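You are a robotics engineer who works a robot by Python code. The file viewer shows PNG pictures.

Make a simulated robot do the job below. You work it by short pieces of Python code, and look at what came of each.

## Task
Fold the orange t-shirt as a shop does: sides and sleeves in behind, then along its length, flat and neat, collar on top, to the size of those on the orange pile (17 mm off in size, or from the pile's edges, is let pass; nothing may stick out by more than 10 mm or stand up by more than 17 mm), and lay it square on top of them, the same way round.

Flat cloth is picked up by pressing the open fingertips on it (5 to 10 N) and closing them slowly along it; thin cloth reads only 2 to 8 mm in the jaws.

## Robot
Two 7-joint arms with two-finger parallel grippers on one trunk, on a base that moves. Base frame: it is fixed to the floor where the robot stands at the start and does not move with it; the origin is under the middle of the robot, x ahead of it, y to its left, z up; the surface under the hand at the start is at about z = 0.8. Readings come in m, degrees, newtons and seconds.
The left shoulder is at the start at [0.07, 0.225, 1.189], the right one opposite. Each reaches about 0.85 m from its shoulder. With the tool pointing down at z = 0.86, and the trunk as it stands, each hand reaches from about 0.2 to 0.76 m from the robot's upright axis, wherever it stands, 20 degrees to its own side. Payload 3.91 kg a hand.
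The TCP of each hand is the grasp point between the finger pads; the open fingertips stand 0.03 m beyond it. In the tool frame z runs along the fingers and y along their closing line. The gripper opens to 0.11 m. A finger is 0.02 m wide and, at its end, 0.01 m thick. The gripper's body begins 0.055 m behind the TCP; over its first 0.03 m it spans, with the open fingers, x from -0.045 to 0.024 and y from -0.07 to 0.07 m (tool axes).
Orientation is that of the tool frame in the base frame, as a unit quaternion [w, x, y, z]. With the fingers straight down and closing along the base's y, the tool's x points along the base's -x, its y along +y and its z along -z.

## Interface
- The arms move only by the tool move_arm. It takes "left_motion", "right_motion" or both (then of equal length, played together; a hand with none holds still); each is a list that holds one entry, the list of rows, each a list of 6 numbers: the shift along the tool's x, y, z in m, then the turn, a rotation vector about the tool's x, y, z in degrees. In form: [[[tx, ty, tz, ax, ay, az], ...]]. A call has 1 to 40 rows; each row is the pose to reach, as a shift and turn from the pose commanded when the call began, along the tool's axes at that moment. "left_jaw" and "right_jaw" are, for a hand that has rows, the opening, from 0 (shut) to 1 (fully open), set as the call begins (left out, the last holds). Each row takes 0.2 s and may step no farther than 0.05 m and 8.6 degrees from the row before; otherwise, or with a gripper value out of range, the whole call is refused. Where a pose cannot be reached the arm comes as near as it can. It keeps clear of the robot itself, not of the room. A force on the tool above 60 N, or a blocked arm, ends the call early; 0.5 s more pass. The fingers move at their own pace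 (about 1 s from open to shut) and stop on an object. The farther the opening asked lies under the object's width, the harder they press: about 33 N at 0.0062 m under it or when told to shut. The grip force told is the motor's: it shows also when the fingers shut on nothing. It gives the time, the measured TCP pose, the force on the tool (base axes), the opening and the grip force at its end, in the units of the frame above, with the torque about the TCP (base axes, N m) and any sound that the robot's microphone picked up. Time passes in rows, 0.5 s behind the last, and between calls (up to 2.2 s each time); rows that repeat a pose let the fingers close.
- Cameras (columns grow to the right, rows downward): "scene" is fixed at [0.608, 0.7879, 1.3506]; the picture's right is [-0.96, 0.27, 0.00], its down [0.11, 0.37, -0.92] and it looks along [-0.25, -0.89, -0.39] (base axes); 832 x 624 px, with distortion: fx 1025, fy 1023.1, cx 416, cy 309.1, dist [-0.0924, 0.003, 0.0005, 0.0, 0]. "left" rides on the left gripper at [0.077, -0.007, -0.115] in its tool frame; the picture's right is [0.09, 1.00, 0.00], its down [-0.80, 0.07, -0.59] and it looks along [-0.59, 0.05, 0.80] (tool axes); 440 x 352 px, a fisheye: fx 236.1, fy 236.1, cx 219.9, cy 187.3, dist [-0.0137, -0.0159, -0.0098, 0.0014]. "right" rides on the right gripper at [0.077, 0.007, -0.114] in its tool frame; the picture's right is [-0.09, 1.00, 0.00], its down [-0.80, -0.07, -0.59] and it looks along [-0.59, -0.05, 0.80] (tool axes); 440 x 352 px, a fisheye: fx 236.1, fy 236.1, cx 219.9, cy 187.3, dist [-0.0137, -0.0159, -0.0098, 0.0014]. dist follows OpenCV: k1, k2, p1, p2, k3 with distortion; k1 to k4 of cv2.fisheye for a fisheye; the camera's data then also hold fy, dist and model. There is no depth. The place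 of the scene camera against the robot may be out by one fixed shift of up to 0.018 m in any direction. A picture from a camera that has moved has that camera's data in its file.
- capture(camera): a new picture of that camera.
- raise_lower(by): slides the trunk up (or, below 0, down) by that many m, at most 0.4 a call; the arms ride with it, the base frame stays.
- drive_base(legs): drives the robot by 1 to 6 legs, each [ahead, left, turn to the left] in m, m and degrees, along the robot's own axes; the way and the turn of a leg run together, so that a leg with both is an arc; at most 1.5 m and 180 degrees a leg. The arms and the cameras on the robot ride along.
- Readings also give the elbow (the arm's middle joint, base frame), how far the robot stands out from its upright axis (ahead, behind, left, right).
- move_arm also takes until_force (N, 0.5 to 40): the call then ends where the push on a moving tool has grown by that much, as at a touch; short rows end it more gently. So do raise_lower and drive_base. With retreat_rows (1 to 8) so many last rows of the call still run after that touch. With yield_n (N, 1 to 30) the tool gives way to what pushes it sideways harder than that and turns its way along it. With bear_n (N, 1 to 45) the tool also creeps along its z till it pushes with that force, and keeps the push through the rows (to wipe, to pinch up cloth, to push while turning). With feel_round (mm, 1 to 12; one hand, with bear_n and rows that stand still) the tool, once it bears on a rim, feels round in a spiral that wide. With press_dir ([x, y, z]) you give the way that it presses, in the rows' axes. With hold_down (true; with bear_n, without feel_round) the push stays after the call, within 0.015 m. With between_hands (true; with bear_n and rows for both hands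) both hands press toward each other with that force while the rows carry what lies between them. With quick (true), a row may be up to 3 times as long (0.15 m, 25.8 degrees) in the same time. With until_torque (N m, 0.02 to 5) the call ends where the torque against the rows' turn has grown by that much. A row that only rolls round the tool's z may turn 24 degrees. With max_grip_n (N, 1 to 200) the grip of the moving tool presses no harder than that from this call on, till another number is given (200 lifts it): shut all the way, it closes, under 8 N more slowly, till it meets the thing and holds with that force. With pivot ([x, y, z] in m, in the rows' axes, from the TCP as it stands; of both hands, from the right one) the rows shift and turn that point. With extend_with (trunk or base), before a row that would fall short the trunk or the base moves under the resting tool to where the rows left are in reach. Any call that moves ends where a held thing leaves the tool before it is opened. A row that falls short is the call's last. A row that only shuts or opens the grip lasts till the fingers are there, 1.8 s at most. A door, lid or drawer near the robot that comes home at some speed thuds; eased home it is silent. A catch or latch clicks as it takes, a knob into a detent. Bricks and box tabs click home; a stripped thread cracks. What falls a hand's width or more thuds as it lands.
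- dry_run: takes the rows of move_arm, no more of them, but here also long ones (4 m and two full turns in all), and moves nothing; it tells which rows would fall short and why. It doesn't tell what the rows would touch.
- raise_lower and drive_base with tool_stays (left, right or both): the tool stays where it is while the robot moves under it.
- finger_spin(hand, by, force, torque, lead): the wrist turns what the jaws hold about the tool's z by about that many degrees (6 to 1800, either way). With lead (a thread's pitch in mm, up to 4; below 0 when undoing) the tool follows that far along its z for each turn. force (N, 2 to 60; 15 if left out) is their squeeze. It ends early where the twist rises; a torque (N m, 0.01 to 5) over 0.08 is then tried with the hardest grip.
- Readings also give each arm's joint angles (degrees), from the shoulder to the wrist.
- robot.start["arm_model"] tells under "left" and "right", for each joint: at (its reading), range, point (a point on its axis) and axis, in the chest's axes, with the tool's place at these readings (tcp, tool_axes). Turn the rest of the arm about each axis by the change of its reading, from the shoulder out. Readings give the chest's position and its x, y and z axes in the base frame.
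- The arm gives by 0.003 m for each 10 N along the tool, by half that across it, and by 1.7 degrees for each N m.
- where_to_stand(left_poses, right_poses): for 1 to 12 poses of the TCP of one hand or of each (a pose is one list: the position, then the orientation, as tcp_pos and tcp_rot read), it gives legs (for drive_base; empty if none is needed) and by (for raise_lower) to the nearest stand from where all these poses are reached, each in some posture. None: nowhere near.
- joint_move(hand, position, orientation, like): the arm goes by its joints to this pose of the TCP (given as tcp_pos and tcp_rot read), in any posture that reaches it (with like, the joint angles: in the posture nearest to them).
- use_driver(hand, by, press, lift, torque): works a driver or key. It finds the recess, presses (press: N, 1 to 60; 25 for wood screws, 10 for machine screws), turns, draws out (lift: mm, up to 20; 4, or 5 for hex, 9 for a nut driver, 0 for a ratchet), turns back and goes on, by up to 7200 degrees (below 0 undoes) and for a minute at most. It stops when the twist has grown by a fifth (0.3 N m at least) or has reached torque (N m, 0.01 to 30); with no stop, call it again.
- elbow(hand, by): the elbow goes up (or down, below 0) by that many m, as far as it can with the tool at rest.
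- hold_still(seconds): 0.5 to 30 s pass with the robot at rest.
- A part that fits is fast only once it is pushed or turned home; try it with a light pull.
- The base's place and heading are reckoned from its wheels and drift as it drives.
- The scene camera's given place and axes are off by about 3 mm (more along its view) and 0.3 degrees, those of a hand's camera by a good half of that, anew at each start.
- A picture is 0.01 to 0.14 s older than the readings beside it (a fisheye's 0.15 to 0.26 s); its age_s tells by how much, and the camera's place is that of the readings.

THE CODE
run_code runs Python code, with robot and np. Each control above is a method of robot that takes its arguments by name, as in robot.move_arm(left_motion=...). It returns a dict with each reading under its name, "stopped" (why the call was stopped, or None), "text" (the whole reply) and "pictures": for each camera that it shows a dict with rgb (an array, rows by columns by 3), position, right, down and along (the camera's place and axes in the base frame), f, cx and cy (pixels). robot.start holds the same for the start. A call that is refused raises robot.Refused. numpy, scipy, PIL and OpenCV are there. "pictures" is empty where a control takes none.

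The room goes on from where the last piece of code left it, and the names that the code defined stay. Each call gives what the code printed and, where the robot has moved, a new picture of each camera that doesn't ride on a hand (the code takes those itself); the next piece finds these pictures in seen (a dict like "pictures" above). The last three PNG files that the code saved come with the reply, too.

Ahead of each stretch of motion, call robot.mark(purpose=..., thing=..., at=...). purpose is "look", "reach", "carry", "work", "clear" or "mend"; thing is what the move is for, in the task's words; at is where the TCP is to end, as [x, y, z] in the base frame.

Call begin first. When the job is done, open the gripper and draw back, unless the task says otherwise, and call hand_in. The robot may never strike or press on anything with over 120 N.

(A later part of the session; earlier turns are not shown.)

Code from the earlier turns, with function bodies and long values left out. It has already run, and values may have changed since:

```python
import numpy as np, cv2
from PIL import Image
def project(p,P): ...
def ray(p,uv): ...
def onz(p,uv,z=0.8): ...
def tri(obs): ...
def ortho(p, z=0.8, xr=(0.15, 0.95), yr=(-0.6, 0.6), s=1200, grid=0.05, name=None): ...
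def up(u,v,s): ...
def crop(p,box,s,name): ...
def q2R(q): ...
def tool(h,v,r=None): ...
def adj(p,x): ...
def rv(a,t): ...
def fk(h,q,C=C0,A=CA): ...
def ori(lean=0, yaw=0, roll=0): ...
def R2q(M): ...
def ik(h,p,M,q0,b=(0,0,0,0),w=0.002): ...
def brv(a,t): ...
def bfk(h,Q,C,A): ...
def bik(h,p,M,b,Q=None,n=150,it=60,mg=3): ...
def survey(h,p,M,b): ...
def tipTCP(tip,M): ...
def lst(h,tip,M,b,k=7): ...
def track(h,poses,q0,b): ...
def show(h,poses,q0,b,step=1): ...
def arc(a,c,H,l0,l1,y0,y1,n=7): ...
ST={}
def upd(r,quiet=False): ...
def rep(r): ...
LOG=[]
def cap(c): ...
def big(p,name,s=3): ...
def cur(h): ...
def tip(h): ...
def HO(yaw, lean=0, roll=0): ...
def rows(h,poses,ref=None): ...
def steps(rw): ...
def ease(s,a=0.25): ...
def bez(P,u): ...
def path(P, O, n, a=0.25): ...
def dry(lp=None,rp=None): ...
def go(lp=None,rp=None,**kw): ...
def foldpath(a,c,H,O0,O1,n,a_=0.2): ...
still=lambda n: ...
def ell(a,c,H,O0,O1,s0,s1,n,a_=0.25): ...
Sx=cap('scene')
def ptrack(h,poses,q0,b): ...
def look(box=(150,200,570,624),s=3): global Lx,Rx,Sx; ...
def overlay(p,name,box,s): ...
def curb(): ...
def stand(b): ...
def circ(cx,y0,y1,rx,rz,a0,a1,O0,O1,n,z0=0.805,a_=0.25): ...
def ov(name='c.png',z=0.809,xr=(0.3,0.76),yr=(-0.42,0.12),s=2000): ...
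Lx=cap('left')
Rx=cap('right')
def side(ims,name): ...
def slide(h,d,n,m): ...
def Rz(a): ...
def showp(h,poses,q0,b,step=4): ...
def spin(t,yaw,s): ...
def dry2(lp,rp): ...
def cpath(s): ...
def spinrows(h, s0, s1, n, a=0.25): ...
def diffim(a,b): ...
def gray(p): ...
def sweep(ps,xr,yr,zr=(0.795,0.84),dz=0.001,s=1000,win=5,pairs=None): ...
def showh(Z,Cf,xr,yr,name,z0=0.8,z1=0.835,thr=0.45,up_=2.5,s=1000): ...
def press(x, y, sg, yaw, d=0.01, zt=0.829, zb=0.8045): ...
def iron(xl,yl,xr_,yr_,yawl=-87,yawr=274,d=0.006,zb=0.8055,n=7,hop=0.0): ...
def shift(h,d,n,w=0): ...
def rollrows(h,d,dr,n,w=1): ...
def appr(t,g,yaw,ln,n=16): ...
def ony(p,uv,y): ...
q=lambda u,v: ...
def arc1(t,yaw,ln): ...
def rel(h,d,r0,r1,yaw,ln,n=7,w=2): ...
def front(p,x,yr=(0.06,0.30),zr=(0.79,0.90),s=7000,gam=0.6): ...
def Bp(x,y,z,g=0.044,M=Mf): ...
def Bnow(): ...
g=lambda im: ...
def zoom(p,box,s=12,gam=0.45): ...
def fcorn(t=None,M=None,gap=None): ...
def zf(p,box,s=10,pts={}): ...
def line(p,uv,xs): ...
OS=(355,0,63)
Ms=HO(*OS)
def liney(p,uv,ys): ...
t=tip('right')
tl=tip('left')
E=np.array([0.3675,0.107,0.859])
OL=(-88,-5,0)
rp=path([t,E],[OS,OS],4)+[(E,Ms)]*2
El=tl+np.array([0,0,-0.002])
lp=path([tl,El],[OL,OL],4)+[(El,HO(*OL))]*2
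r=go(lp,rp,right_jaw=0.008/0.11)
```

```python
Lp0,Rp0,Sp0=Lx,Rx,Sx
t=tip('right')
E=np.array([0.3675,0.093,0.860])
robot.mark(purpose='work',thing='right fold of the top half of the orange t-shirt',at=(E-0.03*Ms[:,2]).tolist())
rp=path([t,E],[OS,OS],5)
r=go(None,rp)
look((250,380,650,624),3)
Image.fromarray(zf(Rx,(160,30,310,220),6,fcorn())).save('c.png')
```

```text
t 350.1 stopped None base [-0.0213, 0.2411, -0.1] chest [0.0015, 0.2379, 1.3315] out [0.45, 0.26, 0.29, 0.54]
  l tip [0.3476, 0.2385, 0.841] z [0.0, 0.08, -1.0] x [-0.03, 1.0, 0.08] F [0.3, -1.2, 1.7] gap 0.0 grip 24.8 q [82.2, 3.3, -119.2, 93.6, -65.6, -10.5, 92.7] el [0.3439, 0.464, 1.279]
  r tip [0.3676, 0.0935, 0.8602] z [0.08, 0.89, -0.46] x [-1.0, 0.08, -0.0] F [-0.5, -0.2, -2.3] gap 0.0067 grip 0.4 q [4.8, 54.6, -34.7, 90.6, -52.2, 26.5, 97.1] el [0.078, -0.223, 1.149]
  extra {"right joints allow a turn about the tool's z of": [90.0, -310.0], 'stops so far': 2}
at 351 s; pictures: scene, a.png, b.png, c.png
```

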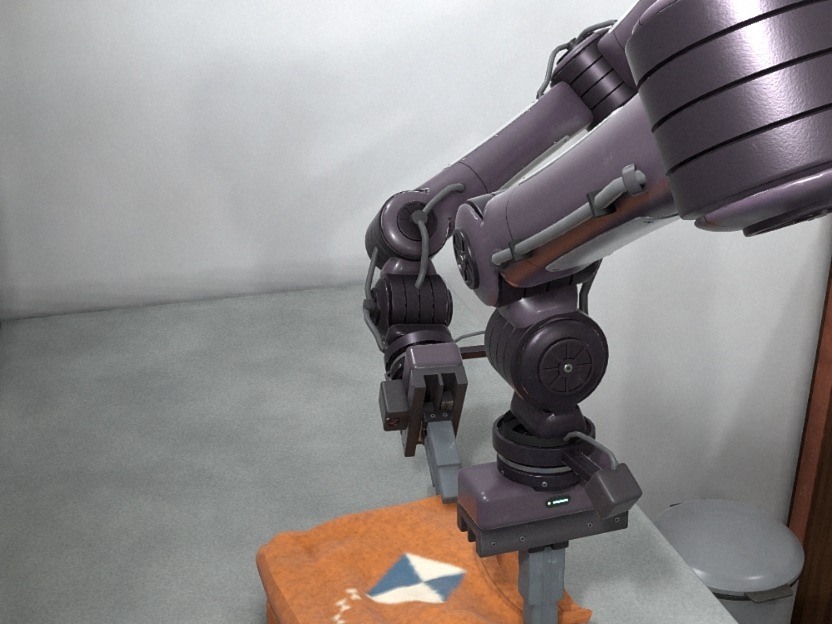

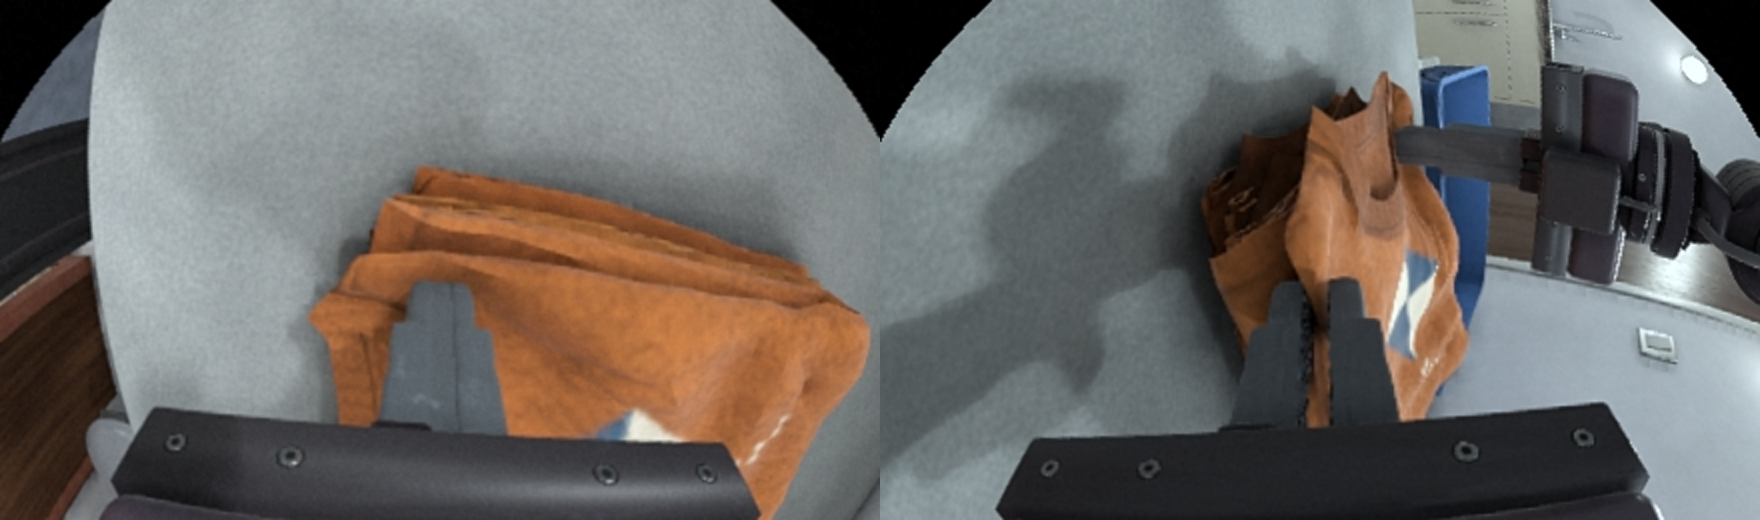

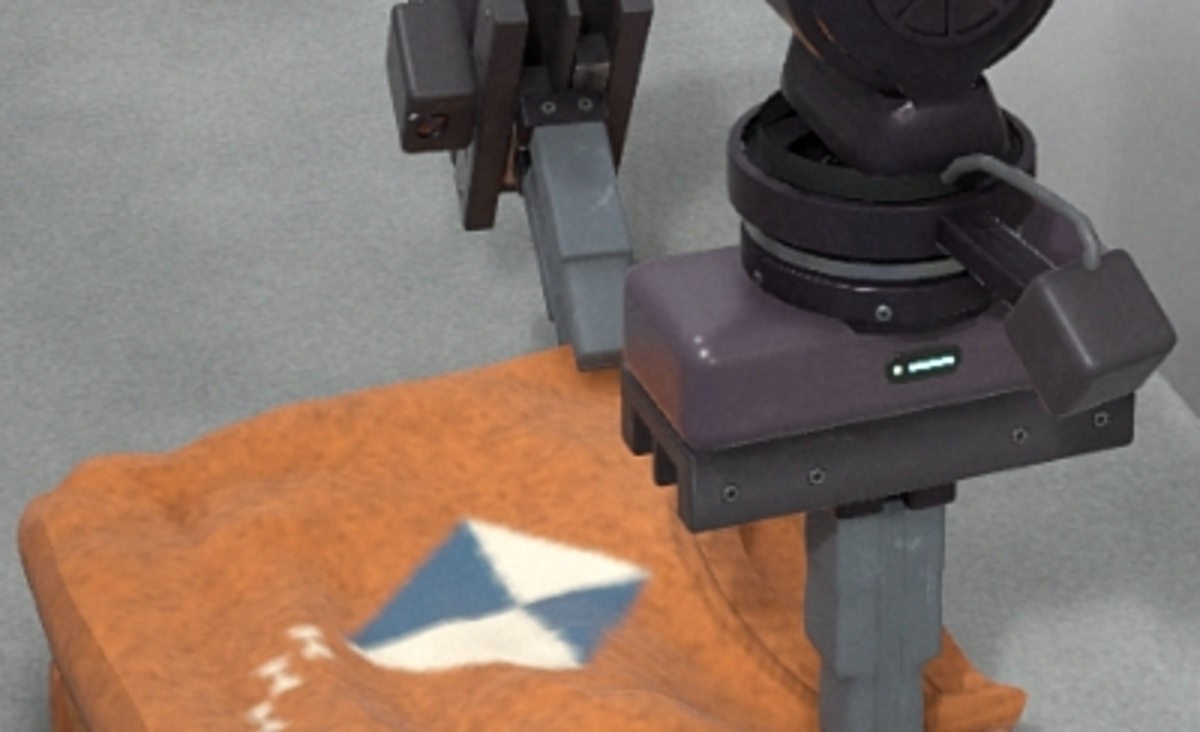

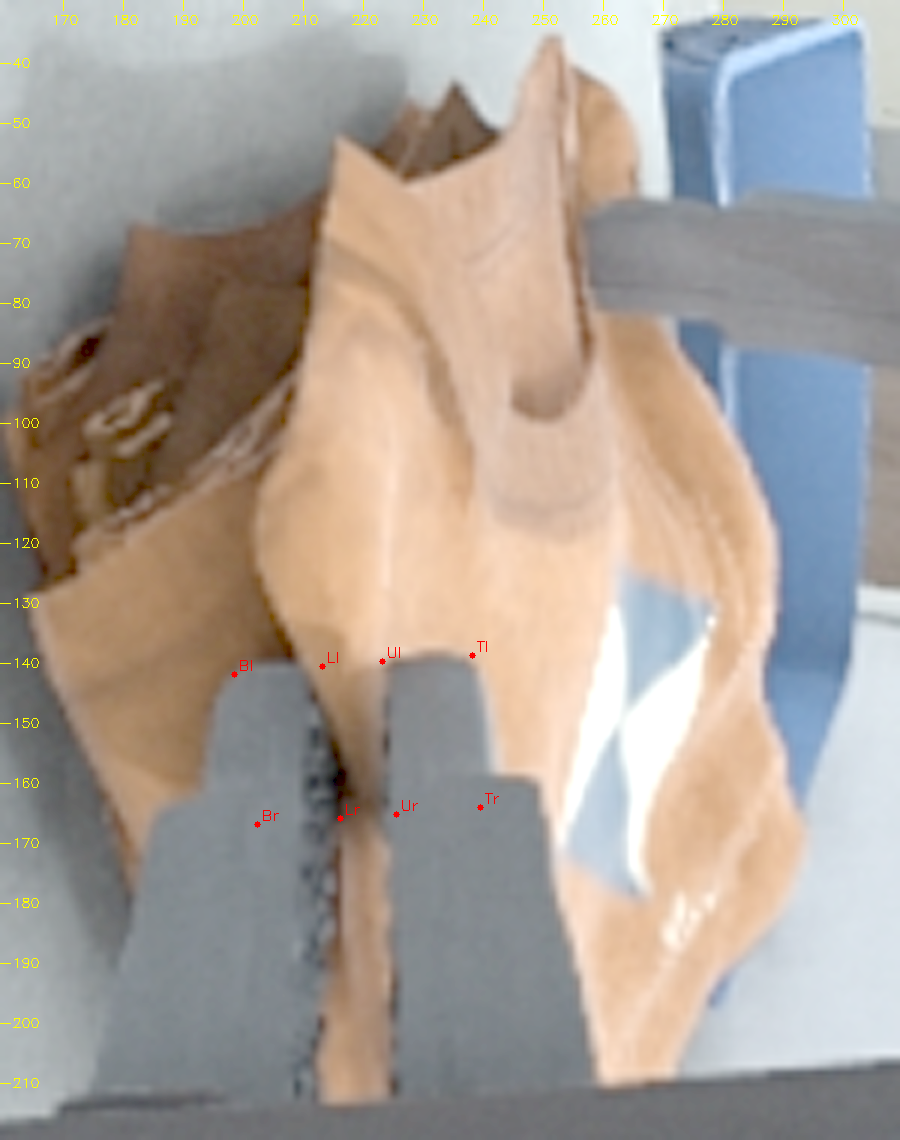

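```python
Lp1,Rp1,Sp1=Lx,Rx,Sx
t=tip('right')
E=np.array([0.3665,0.080,0.861])
robot.mark(purpose='work',thing='right fold of the top half of the orange t-shirt',at=(E-0.03*Ms[:,2]).tolist())
rp=path([t,E],[OS,OS],5)
r=go(None,rp)
look((250,380,650,624),3)
Image.fromarray(zf(Rx,(160,30,310,220),6,fcorn())).save('c.png')
```

```text
t 353.0 stopped None base [-0.0213, 0.2411, -0.1] chest [0.0015, 0.2378, 1.3315] out [0.45, 0.26, 0.29, 0.54]
  l tip [0.3476, 0.2388, 0.8409] z [-0.0, 0.08, -1.0] x [-0.04, 1.0, 0.08] F [0.3, -0.7, 1.5] gap 0.0 grip 24.3 q [82.2, 3.4, -119.3, 93.6, -65.6, -10.5, 92.7] el [0.3439, 0.464, 1.279]
  r tip [0.3658, 0.0802, 0.8617] z [0.07, 0.89, -0.46] x [-1.0, 0.08, 0.0] F [-0.7, -2.6, -2.5] gap 0.0066 grip 0.1 q [4.8, 55.8, -34.3, 89.7, -53.2, 28.5, 96.7] el [0.077, -0.227, 1.154]
  extra {"right joints allow a turn about the tool's z of": [90.0, -310.0], 'stops so far': 2}
at 353 s; pictures: scene, a.png, b.png, c.png
```

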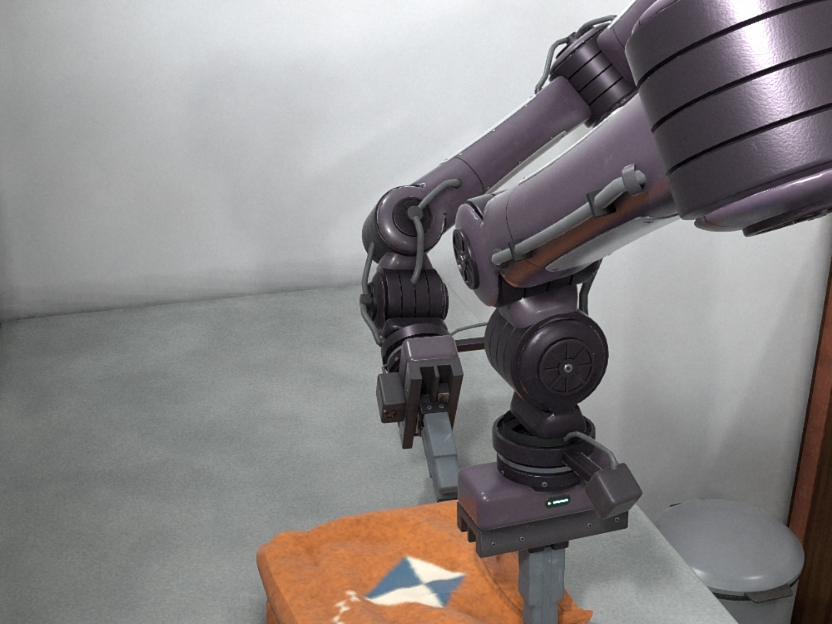

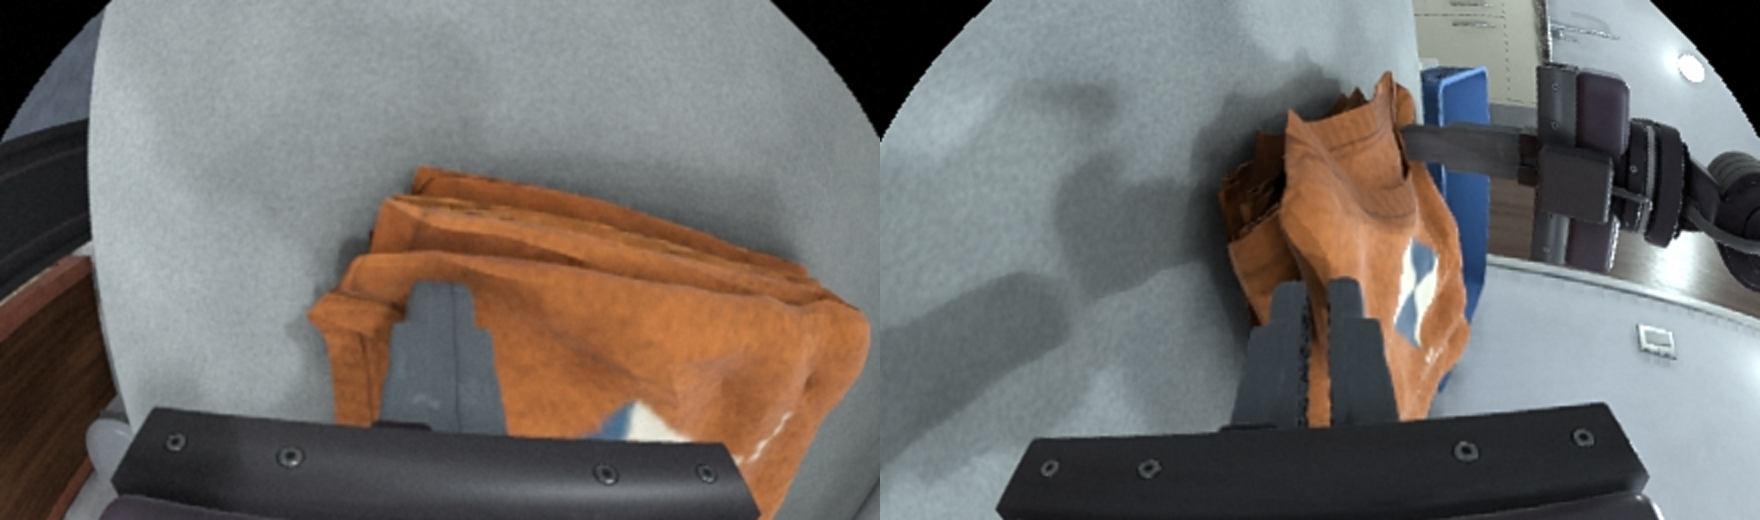

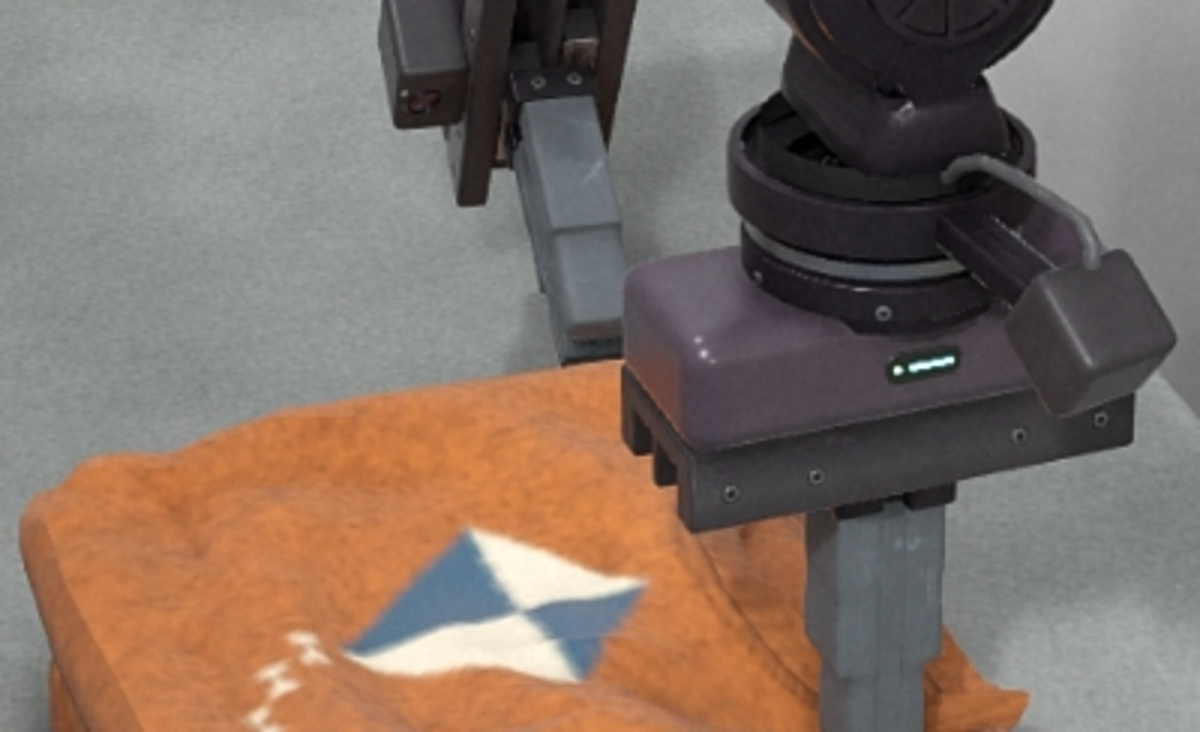

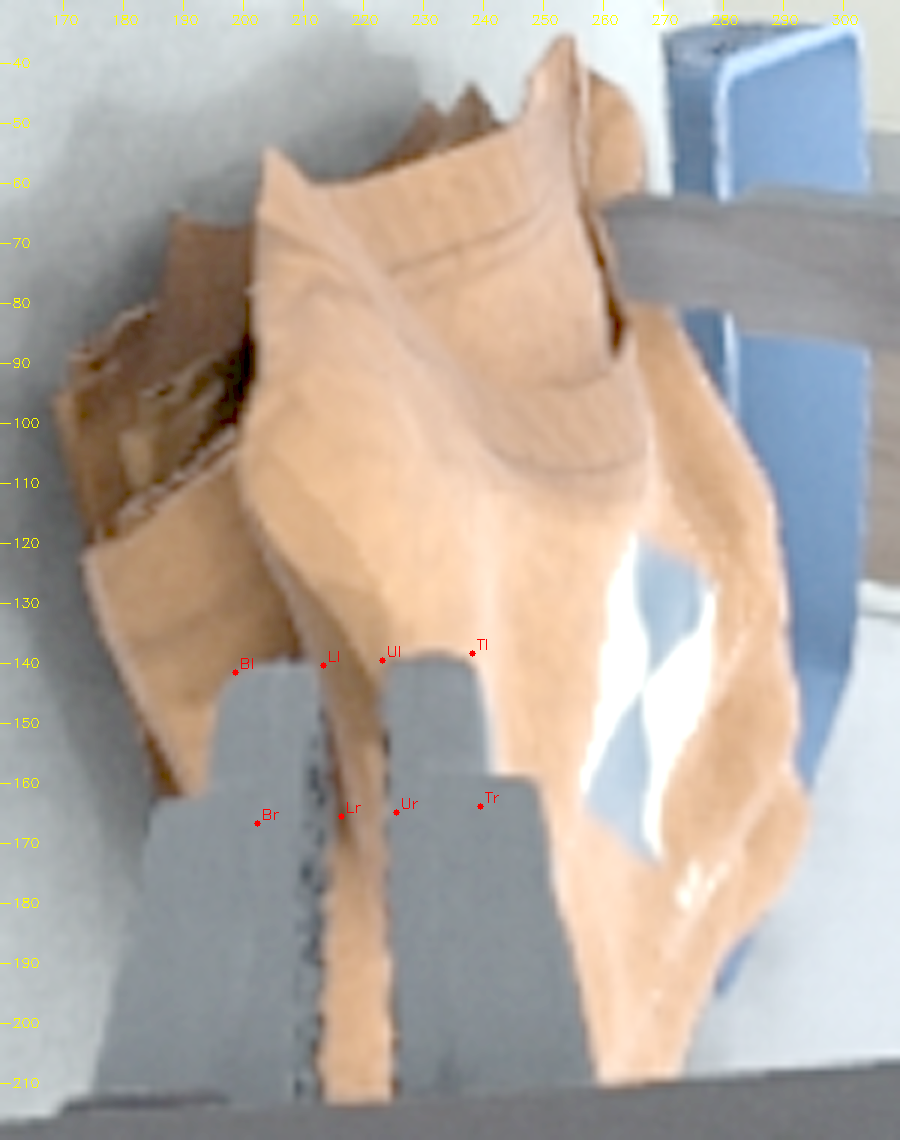

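```python
for uv in [(199,108),(202,120),(206,129),(211,139),(215,160),(218,172)]:
    print('under',uv,liney(Rx,uv,[0.082,0.088,0.094,0.10]))
print('collar tip R',liney(Rx,(204.5,54),[0.12,0.125,0.13,0.135]))
old=[l for l in LOG if l[0]=='right' and abs(l[1]-345.2)<0.05][-1][2]
print('collar tip R old',liney(old,(214.5,52),[0.12,0.125,0.13,0.135]))
So=[l for l in LOG if l[0]=='scene' and abs(l[1]-345.2)<0.05][-1][2]
Image.fromarray(np.vstack([zoom(So,(250,470,600,624),4),zoom(Sx,(250,470,600,624),4)])).save('d.png')
```

```text
under (199, 108) [[0.3334, 0.082, 0.8504], [0.3361, 0.088, 0.8463], [0.3388, 0.094, 0.8421], [0.3415, 0.1, 0.8379]]
under (202, 120) [[0.3422, 0.082, 0.851], [0.3453, 0.088, 0.8469], [0.3485, 0.094, 0.8427], [0.3516, 0.1, 0.8386]]
under (206, 129) [[0.3489, 0.082, 0.8529], [0.3523, 0.088, 0.8488], [0.3558, 0.094, 0.8448], [0.3593, 0.1, 0.8407]]
under (211, 139) [[0.3564, 0.082, 0.8555], [0.3603, 0.088, 0.8515], [0.3641, 0.094, 0.8476], [0.368, 0.1, 0.8437]]
under (215, 160) [[0.374, 0.082, 0.8557], [0.3787, 0.088, 0.8518], [0.3835, 0.094, 0.8479], [0.3882, 0.1, 0.844]]
under (218, 172) [[0.3848, 0.082, 0.8565], [0.3901, 0.088, 0.8526], [0.3954, 0.094, 0.8488], [0.4007, 0.1, 0.8449]]
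collar tip R [[0.3034, 0.12, 0.838], [0.3042, 0.125, 0.835], [0.3049, 0.13, 0.8319], [0.3057, 0.135, 0.8289]]
collar tip R old [[0.3028, 0.12, 0.8428], [0.3036, 0.125, 0.8401], [0.3043, 0.13, 0.8373], [0.3051, 0.135, 0.8346]]
at 353 s; pictures: d.png
```

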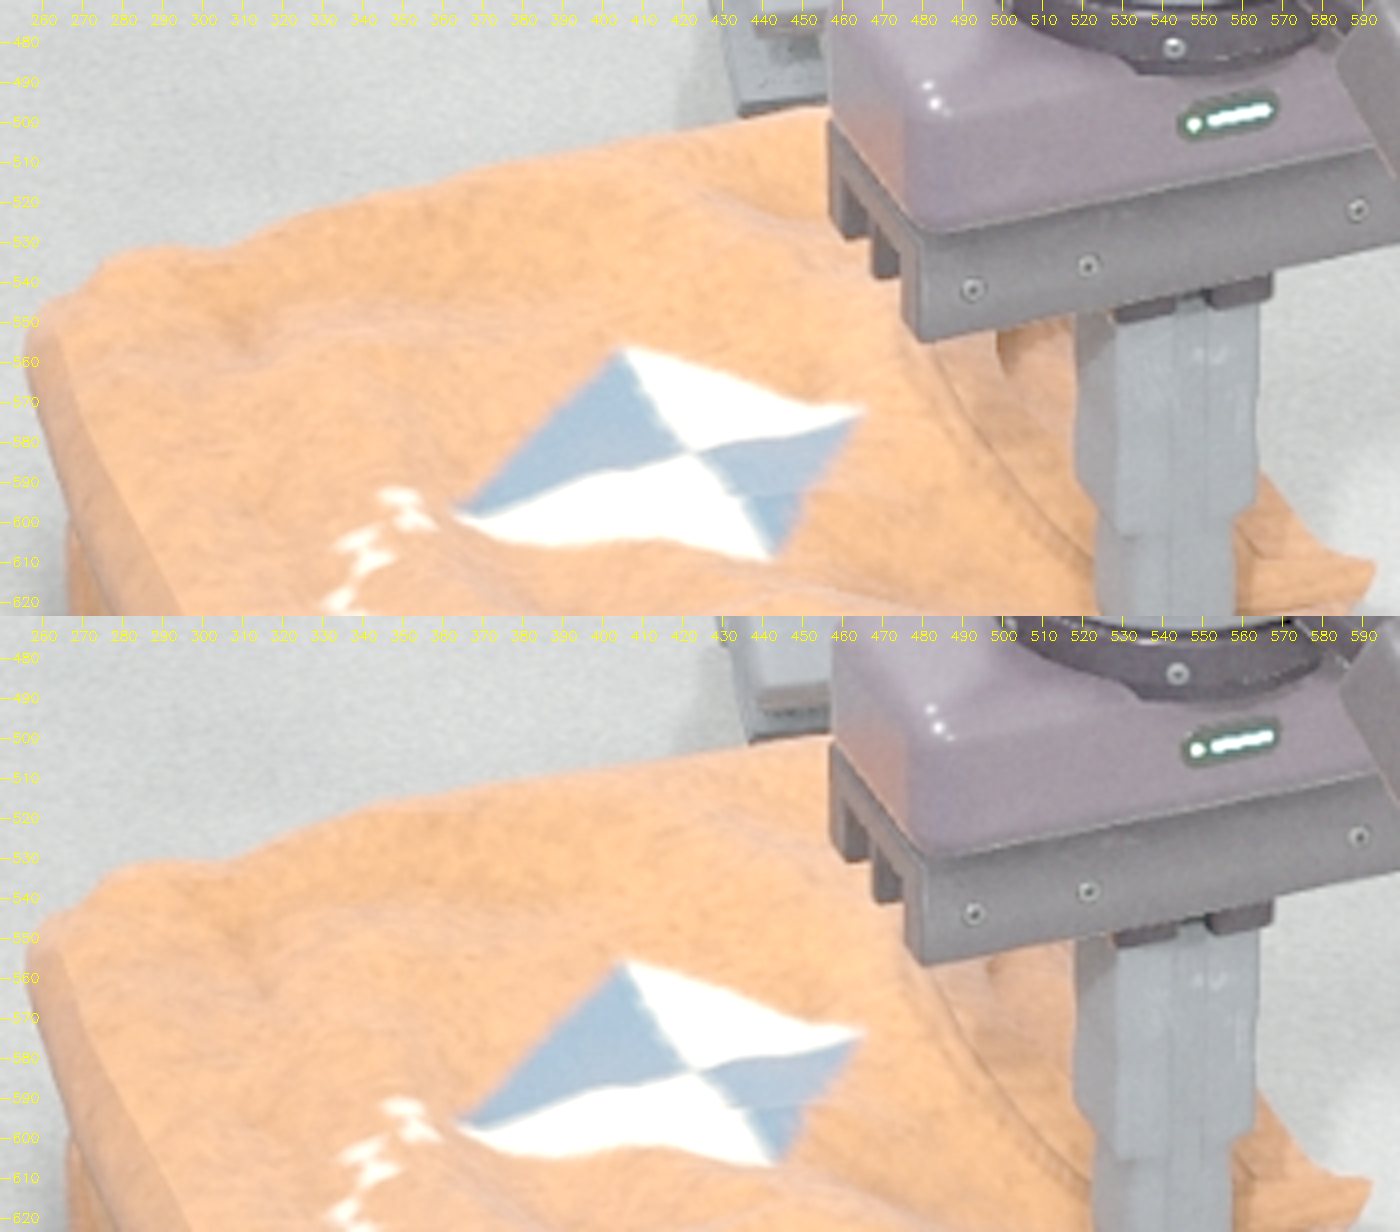

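```python
Lp2,Rp2,Sp2=Lx,Rx,Sx
t=tip('right');tl=tip('left')
E=np.array([0.371,0.1025,0.859])
robot.mark(purpose='reach',thing='right fold of the top half of the orange t-shirt',at=(E-0.03*Ms[:,2]).tolist())
rp=path([t,t+np.array([0.001,0.0,0.004]),np.array([0.369,0.086,0.8675]),E],[OS,OS],8,a=0.45)
El=np.array([0.3476,0.2388,0.847])
lp=path([tl,El],[OL,OL],8)
r=go(lp,rp,right_jaw=0.031/0.11)
look((250,380,650,624),3)
Image.fromarray(zf(Rx,(160,30,310,220),6,fcorn())).save('c.png')
```

```text
t 354.8 stopped None base [-0.0213, 0.2411, -0.1] chest [0.0016, 0.2379, 1.3315] out [0.45, 0.26, 0.29, 0.54]
  l tip [0.347, 0.2385, 0.8469] z [-0.0, 0.09, -1.0] x [-0.04, 1.0, 0.09] F [1.1, -1.0, -0.8] gap 0.0 grip 24.7 q [82.7, 3.1, -118.7, 94.2, -66.7, -10.2, 93.6] el [0.344, 0.463, 1.282]
  r tip [0.3711, 0.1023, 0.8594] z [0.08, 0.89, -0.46] x [-1.0, 0.09, -0.0] F [-0.4, -5.1, -1.7] gap 0.0315 grip 0.1 q [5.3, 53.3, -34.9, 90.4, -52.1, 25.4, 97.6] el [0.08, -0.2191, 1.1441]
  extra {"left joints allow a turn about the tool's z of": [280.0, -90.0], "right joints allow a turn about the tool's z of": [90.0, -310.0], 'stops so far': 2}
at 355 s; pictures: scene, a.png, b.png, c.png
```

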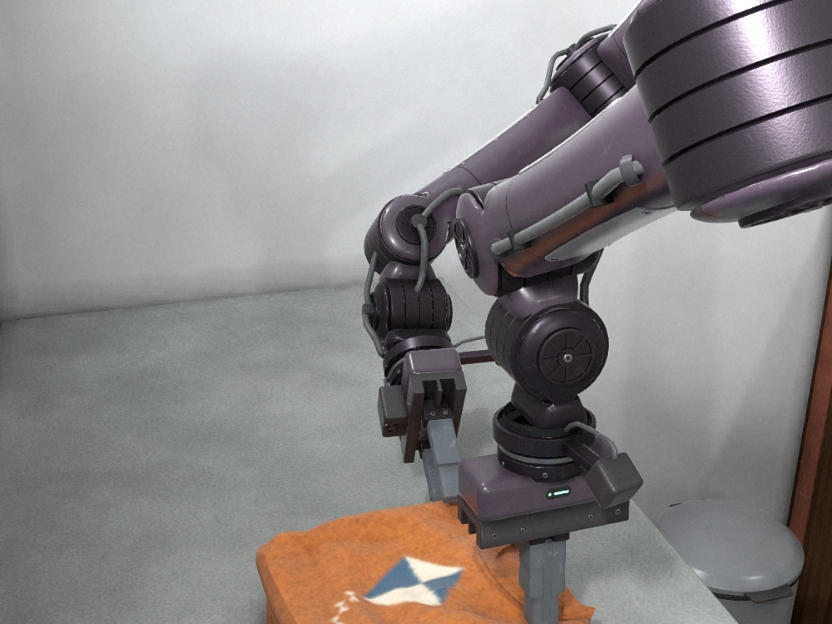

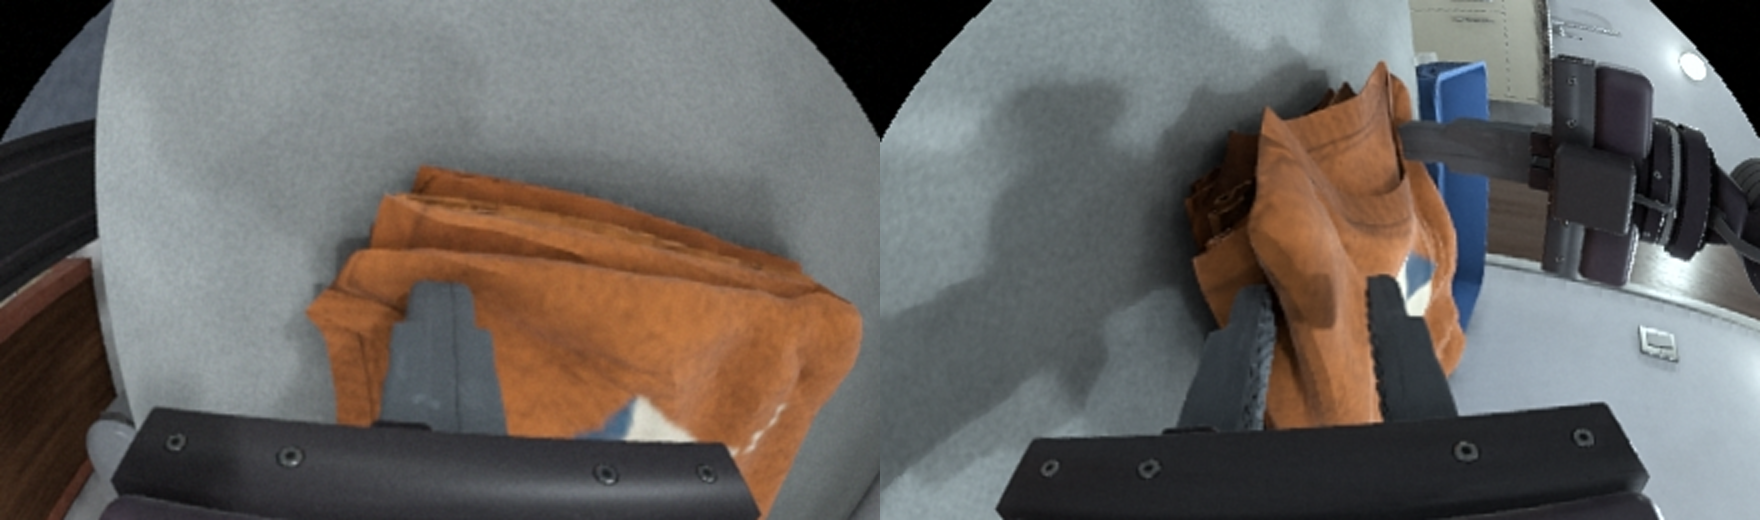

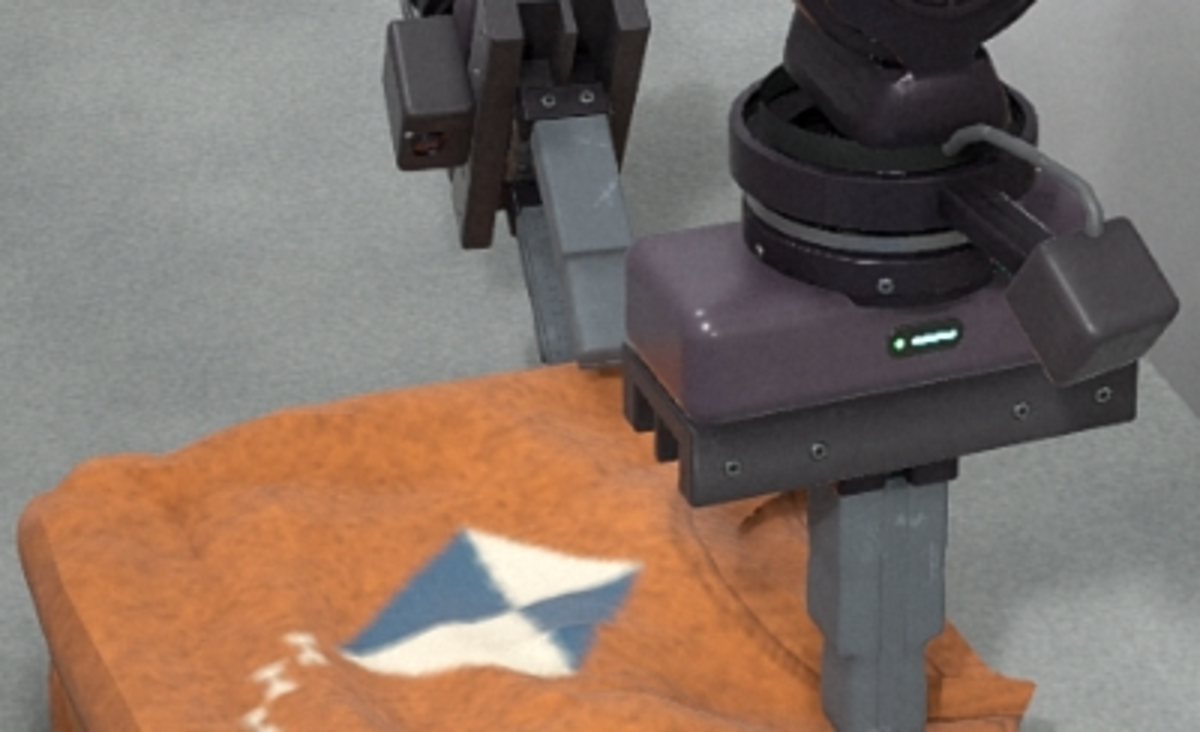

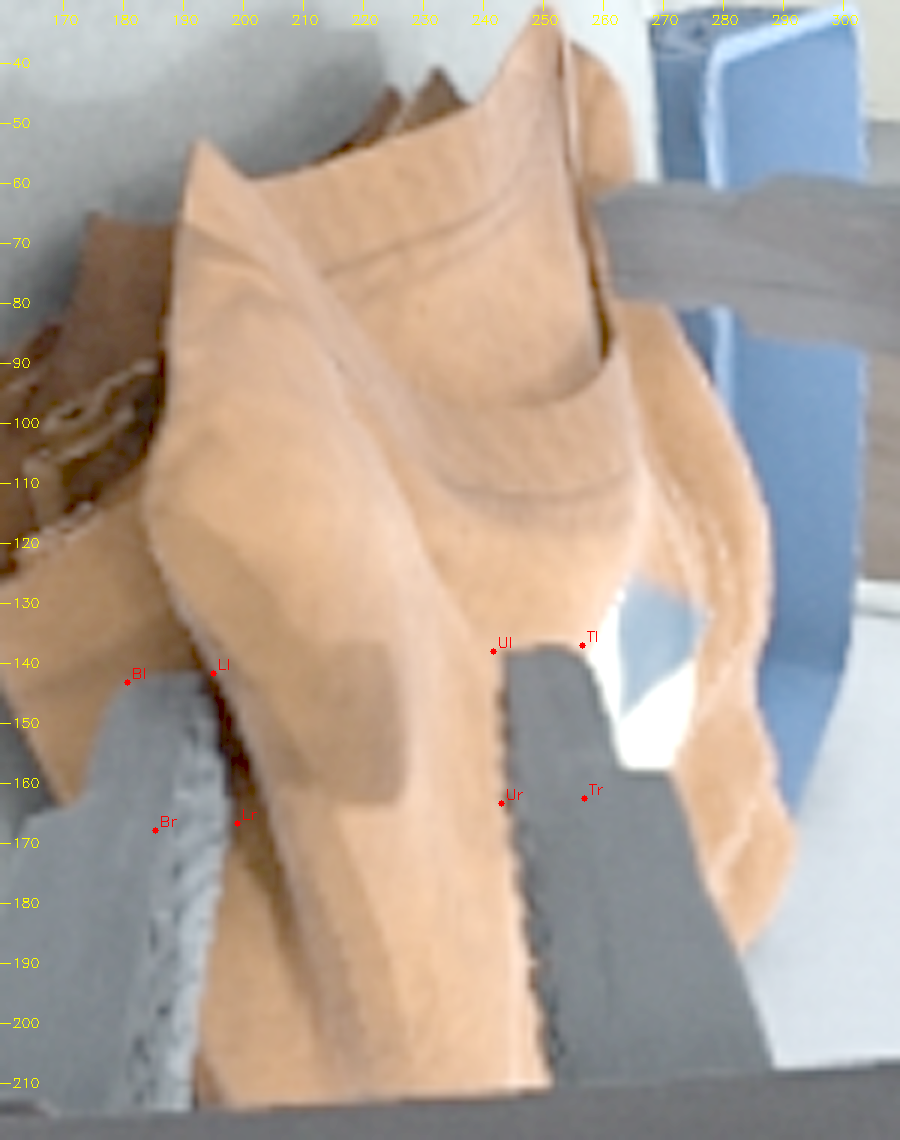

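```python
def getp(n,t): return [l for l in LOG if l[0]==n and abs(l[1]-t)<0.06][-1][2]
print([(l[0],l[1]) for l in LOG[-24:] if l[0]=='right'])
def sweepy(pa,pb,box,ys,win=3):
    # depth (as y) for each pixel of pa
    U,V=np.meshgrid(np.arange(box[0],box[2],0.5),np.arange(box[1],box[3],0.5))
    D=ray(pa,np.stack([U.ravel(),V.ravel()],-1)).reshape(U.shape+(3,))
    ga=cv2.cvtColor(pa['rgb'],cv2.COLOR_RGB2GRAY).astype(np.float32)/255;gb=cv2.cvtColor(pb['rgb'],cv2.COLOR_RGB2GRAY).astype(np.float32)/255
    bl=lambda a,k:cv2.GaussianBlur(a,(0,0),k)
    hp=lambda i:np.clip(bl(i,1.2)-bl(i,5),-0.03,0.03)
    A=hp(cv2.remap(ga,U.astype(np.float32),V.astype(np.float32),cv2.INTER_CUBIC));sc=[];Ps=[]
    for y in ys:
        P=pa['position']+D*((y-pa['position'][1])/D[...,1:2])
        uv=project(pb,P).astype(np.float32)
        B=hp(cv2.remap(gb,uv[...,0],uv[...,1],cv2.INTER_CUBIC))
        sc.append(bl(A*B,2*win)/np.sqrt(bl(A*A,2*win)*bl(B*B,2*win)+1e-12))
    sc=np.array(sc);Y=ys[sc.argmax(0)]
    P=pa['position']+D*((Y-pa['position'][1])/D[...,1])[...,None]
    return U,V,P,sc.max(0)
def rep(res,pts):
    U,V,P,S=res
    for u,v in pts:
        i=int((v-V[0,0])*2);j=int((u-U[0,0])*2);print((u,v),P[i,j].round(4),round(float(S[i,j]),2))
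ys=np.arange(0.065,0.16,0.0005)
print('new');rn=sweepy(Rp2,Rx,(165,40,260,140),ys);rep(rn,[(204,56),(203,90),(201,105),(205,110),(210,114),(216,120),(220,128),(206,126),(214,132),(225,120),(176,122),(180,135),(185,118)])
Ro1=getp('right',345.2);Ro2=getp('right',347.2)
print('old');ro=sweepy(Ro1,Ro2,(175,40,260,140),ys);rep(ro,[(215,54),(219,95),(215,110),(221,105),(225,112),(230,120),(235,128),(218,126),(226,132),(240,115),(184,118),(188,130),(192,114)])
```

```text
[('right', 341.0), ('right', 345.2), ('right', 345.2), ('right', 347.2), ('right', 348.6), ('right', 350.1), ('right', 353.0), ('right', 354.8)]
new
(204, 56) [0.3106 0.154  0.8164] 0.85
(203, 90) [0.3301 0.109  0.8383] 0.93
(201, 105) [0.3385 0.099  0.8408] 0.64
(205, 110) [0.3367 0.0865 0.8518] 0.64
(210, 114) [0.3407 0.089  0.8536] 0.83
(216, 120) [0.3478 0.0945 0.8542] 0.63
(220, 128) [0.3583 0.102  0.8521] 0.4
(206, 126) [0.3418 0.0735 0.859 ] 0.65
(214, 132) [0.3404 0.065  0.8695] 0.69
(225, 120) [0.3539 0.1075 0.8543] 0.37
(176, 122) [0.3482 0.0875 0.8234] 0.95
(180, 135) [0.3592 0.087  0.8246] 0.91
(185, 118) [0.3327 0.065  0.851 ] 0.67
old
(215, 54) [0.3066 0.133  0.8359] 0.45
(219, 95) [0.3306 0.093  0.8564] 0.84
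(215, 110) [0.3421 0.0915 0.8522] 0.92
(221, 105) [0.338  0.092  0.8574] 0.76
(225, 112) [0.3429 0.091  0.8604] 0.88
(230, 120) [0.3508 0.0945 0.8619] 0.65
(235, 128) [0.3575 0.095  0.865 ] 0.58
(218, 126) [0.3627 0.1045 0.8449] 0.41
(226, 132) [0.3516 0.0775 0.8665] 0.54
(240, 115) [0.3539 0.111  0.8628] 0.67
(184, 118) [0.3471 0.0845 0.8278] 0.75
(188, 130) [0.3573 0.084  0.8295] 0.85
(192, 114) [0.3516 0.1015 0.8234] 0.5
at 355 s; pictures: none, as the robot has not moved
```

```python
t=tip('right');tl=tip('left')
E0=np.array([0.3712,0.1035,0.8575])
E=E0+np.array([0.009,0.007,0.0005])
El=np.array([0.347+0.011,0.2385+0.010,0.8465])
robot.mark(purpose='work',thing='top half of the orange t-shirt',at=(E-0.03*Ms[:,2]).tolist())
Lp3,Rp3,Sp3=Lx,Rx,Sx
rp=path([t,E0],[OS,OS],3)+[(E0,Ms)]*2+path([E0,E],[OS,OS],6)
l0=np.array([0.347,0.2385,0.8465])
lp=[(l0,HO(*OL))]*5+path([l0,El],[OL,OL],6)
r=go(lp,rp,right_jaw=0.008/0.11)
look((250,380,650,624),3)
Image.fromarray(zf(Rx,(150,20,310,220),6,fcorn())).save('c.png')
```

```text
Traceback (most recent call last):
  File "code189", line 10, in <module>
    r=go(lp,rp,right_jaw=0.008/0.11)
  File "code13", line 33, in go
    r=upd(robot.move_arm(**kw));return r
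  File "code11", line 6, in upd
    if not quiet: rep(r)
                  ~~~^^^
TypeError: rep() missing 1 required positional argument: 'pts'
at 357 s; pictures: scene
```

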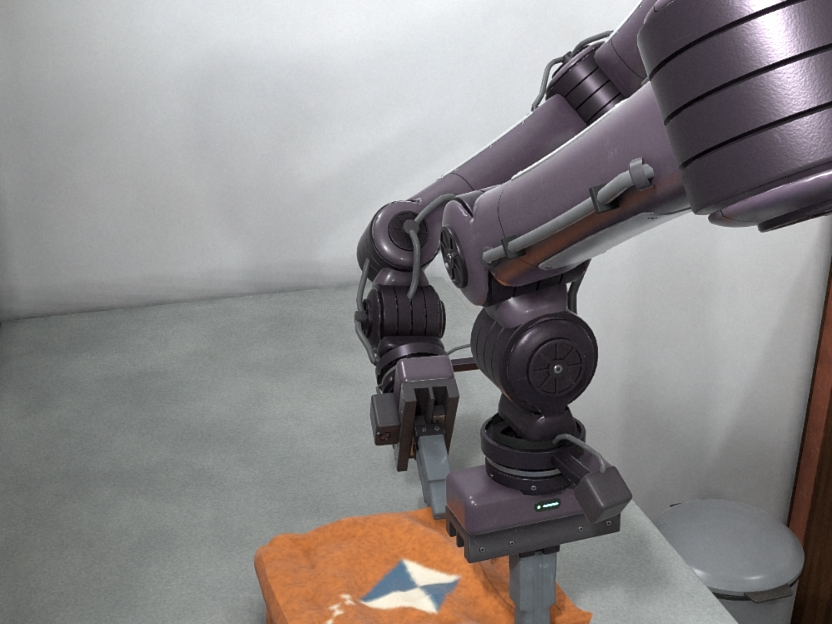

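```python
reps=rep
def rep(r):
    print('t',r.get('t'),'stopped',r.get('stopped'))
    for h in ('left','right'):
        print(' ',h[0],'tip',tip(h).round(4).tolist(),'F',ST[h+'_contact_force'],'gap',ST[h+'_finger_gap'],'grip',ST[h+'_grasp_force'],'q',ST[h+'_joint angles'],'el',ST[h+'_elbow'])
rep(ST)
look((250,380,650,624),3)
Image.fromarray(zf(Rx,(150,20,310,220),6,fcorn())).save('c.png')
```

```text
t 357.3 stopped None
  l tip [0.3585, 0.249, 0.8464] F [-0.5, -2.1, 0.0] gap 0.0 grip 25.4 q [83.1, 5.4, -118.9, 93.7, -65.8, -9.2, 90.7] el [0.345, 0.475, 1.284]
  r tip [0.3803, 0.1109, 0.8576] F [-1.6, -4.1, -3.6] gap 0.0077 grip 0.1 q [7.5, 51.2, -35.8, 88.6, -53.0, 24.8, 97.7] el [0.0879, -0.212, 1.137]
at 357 s; pictures: a.png, b.png, c.png
```

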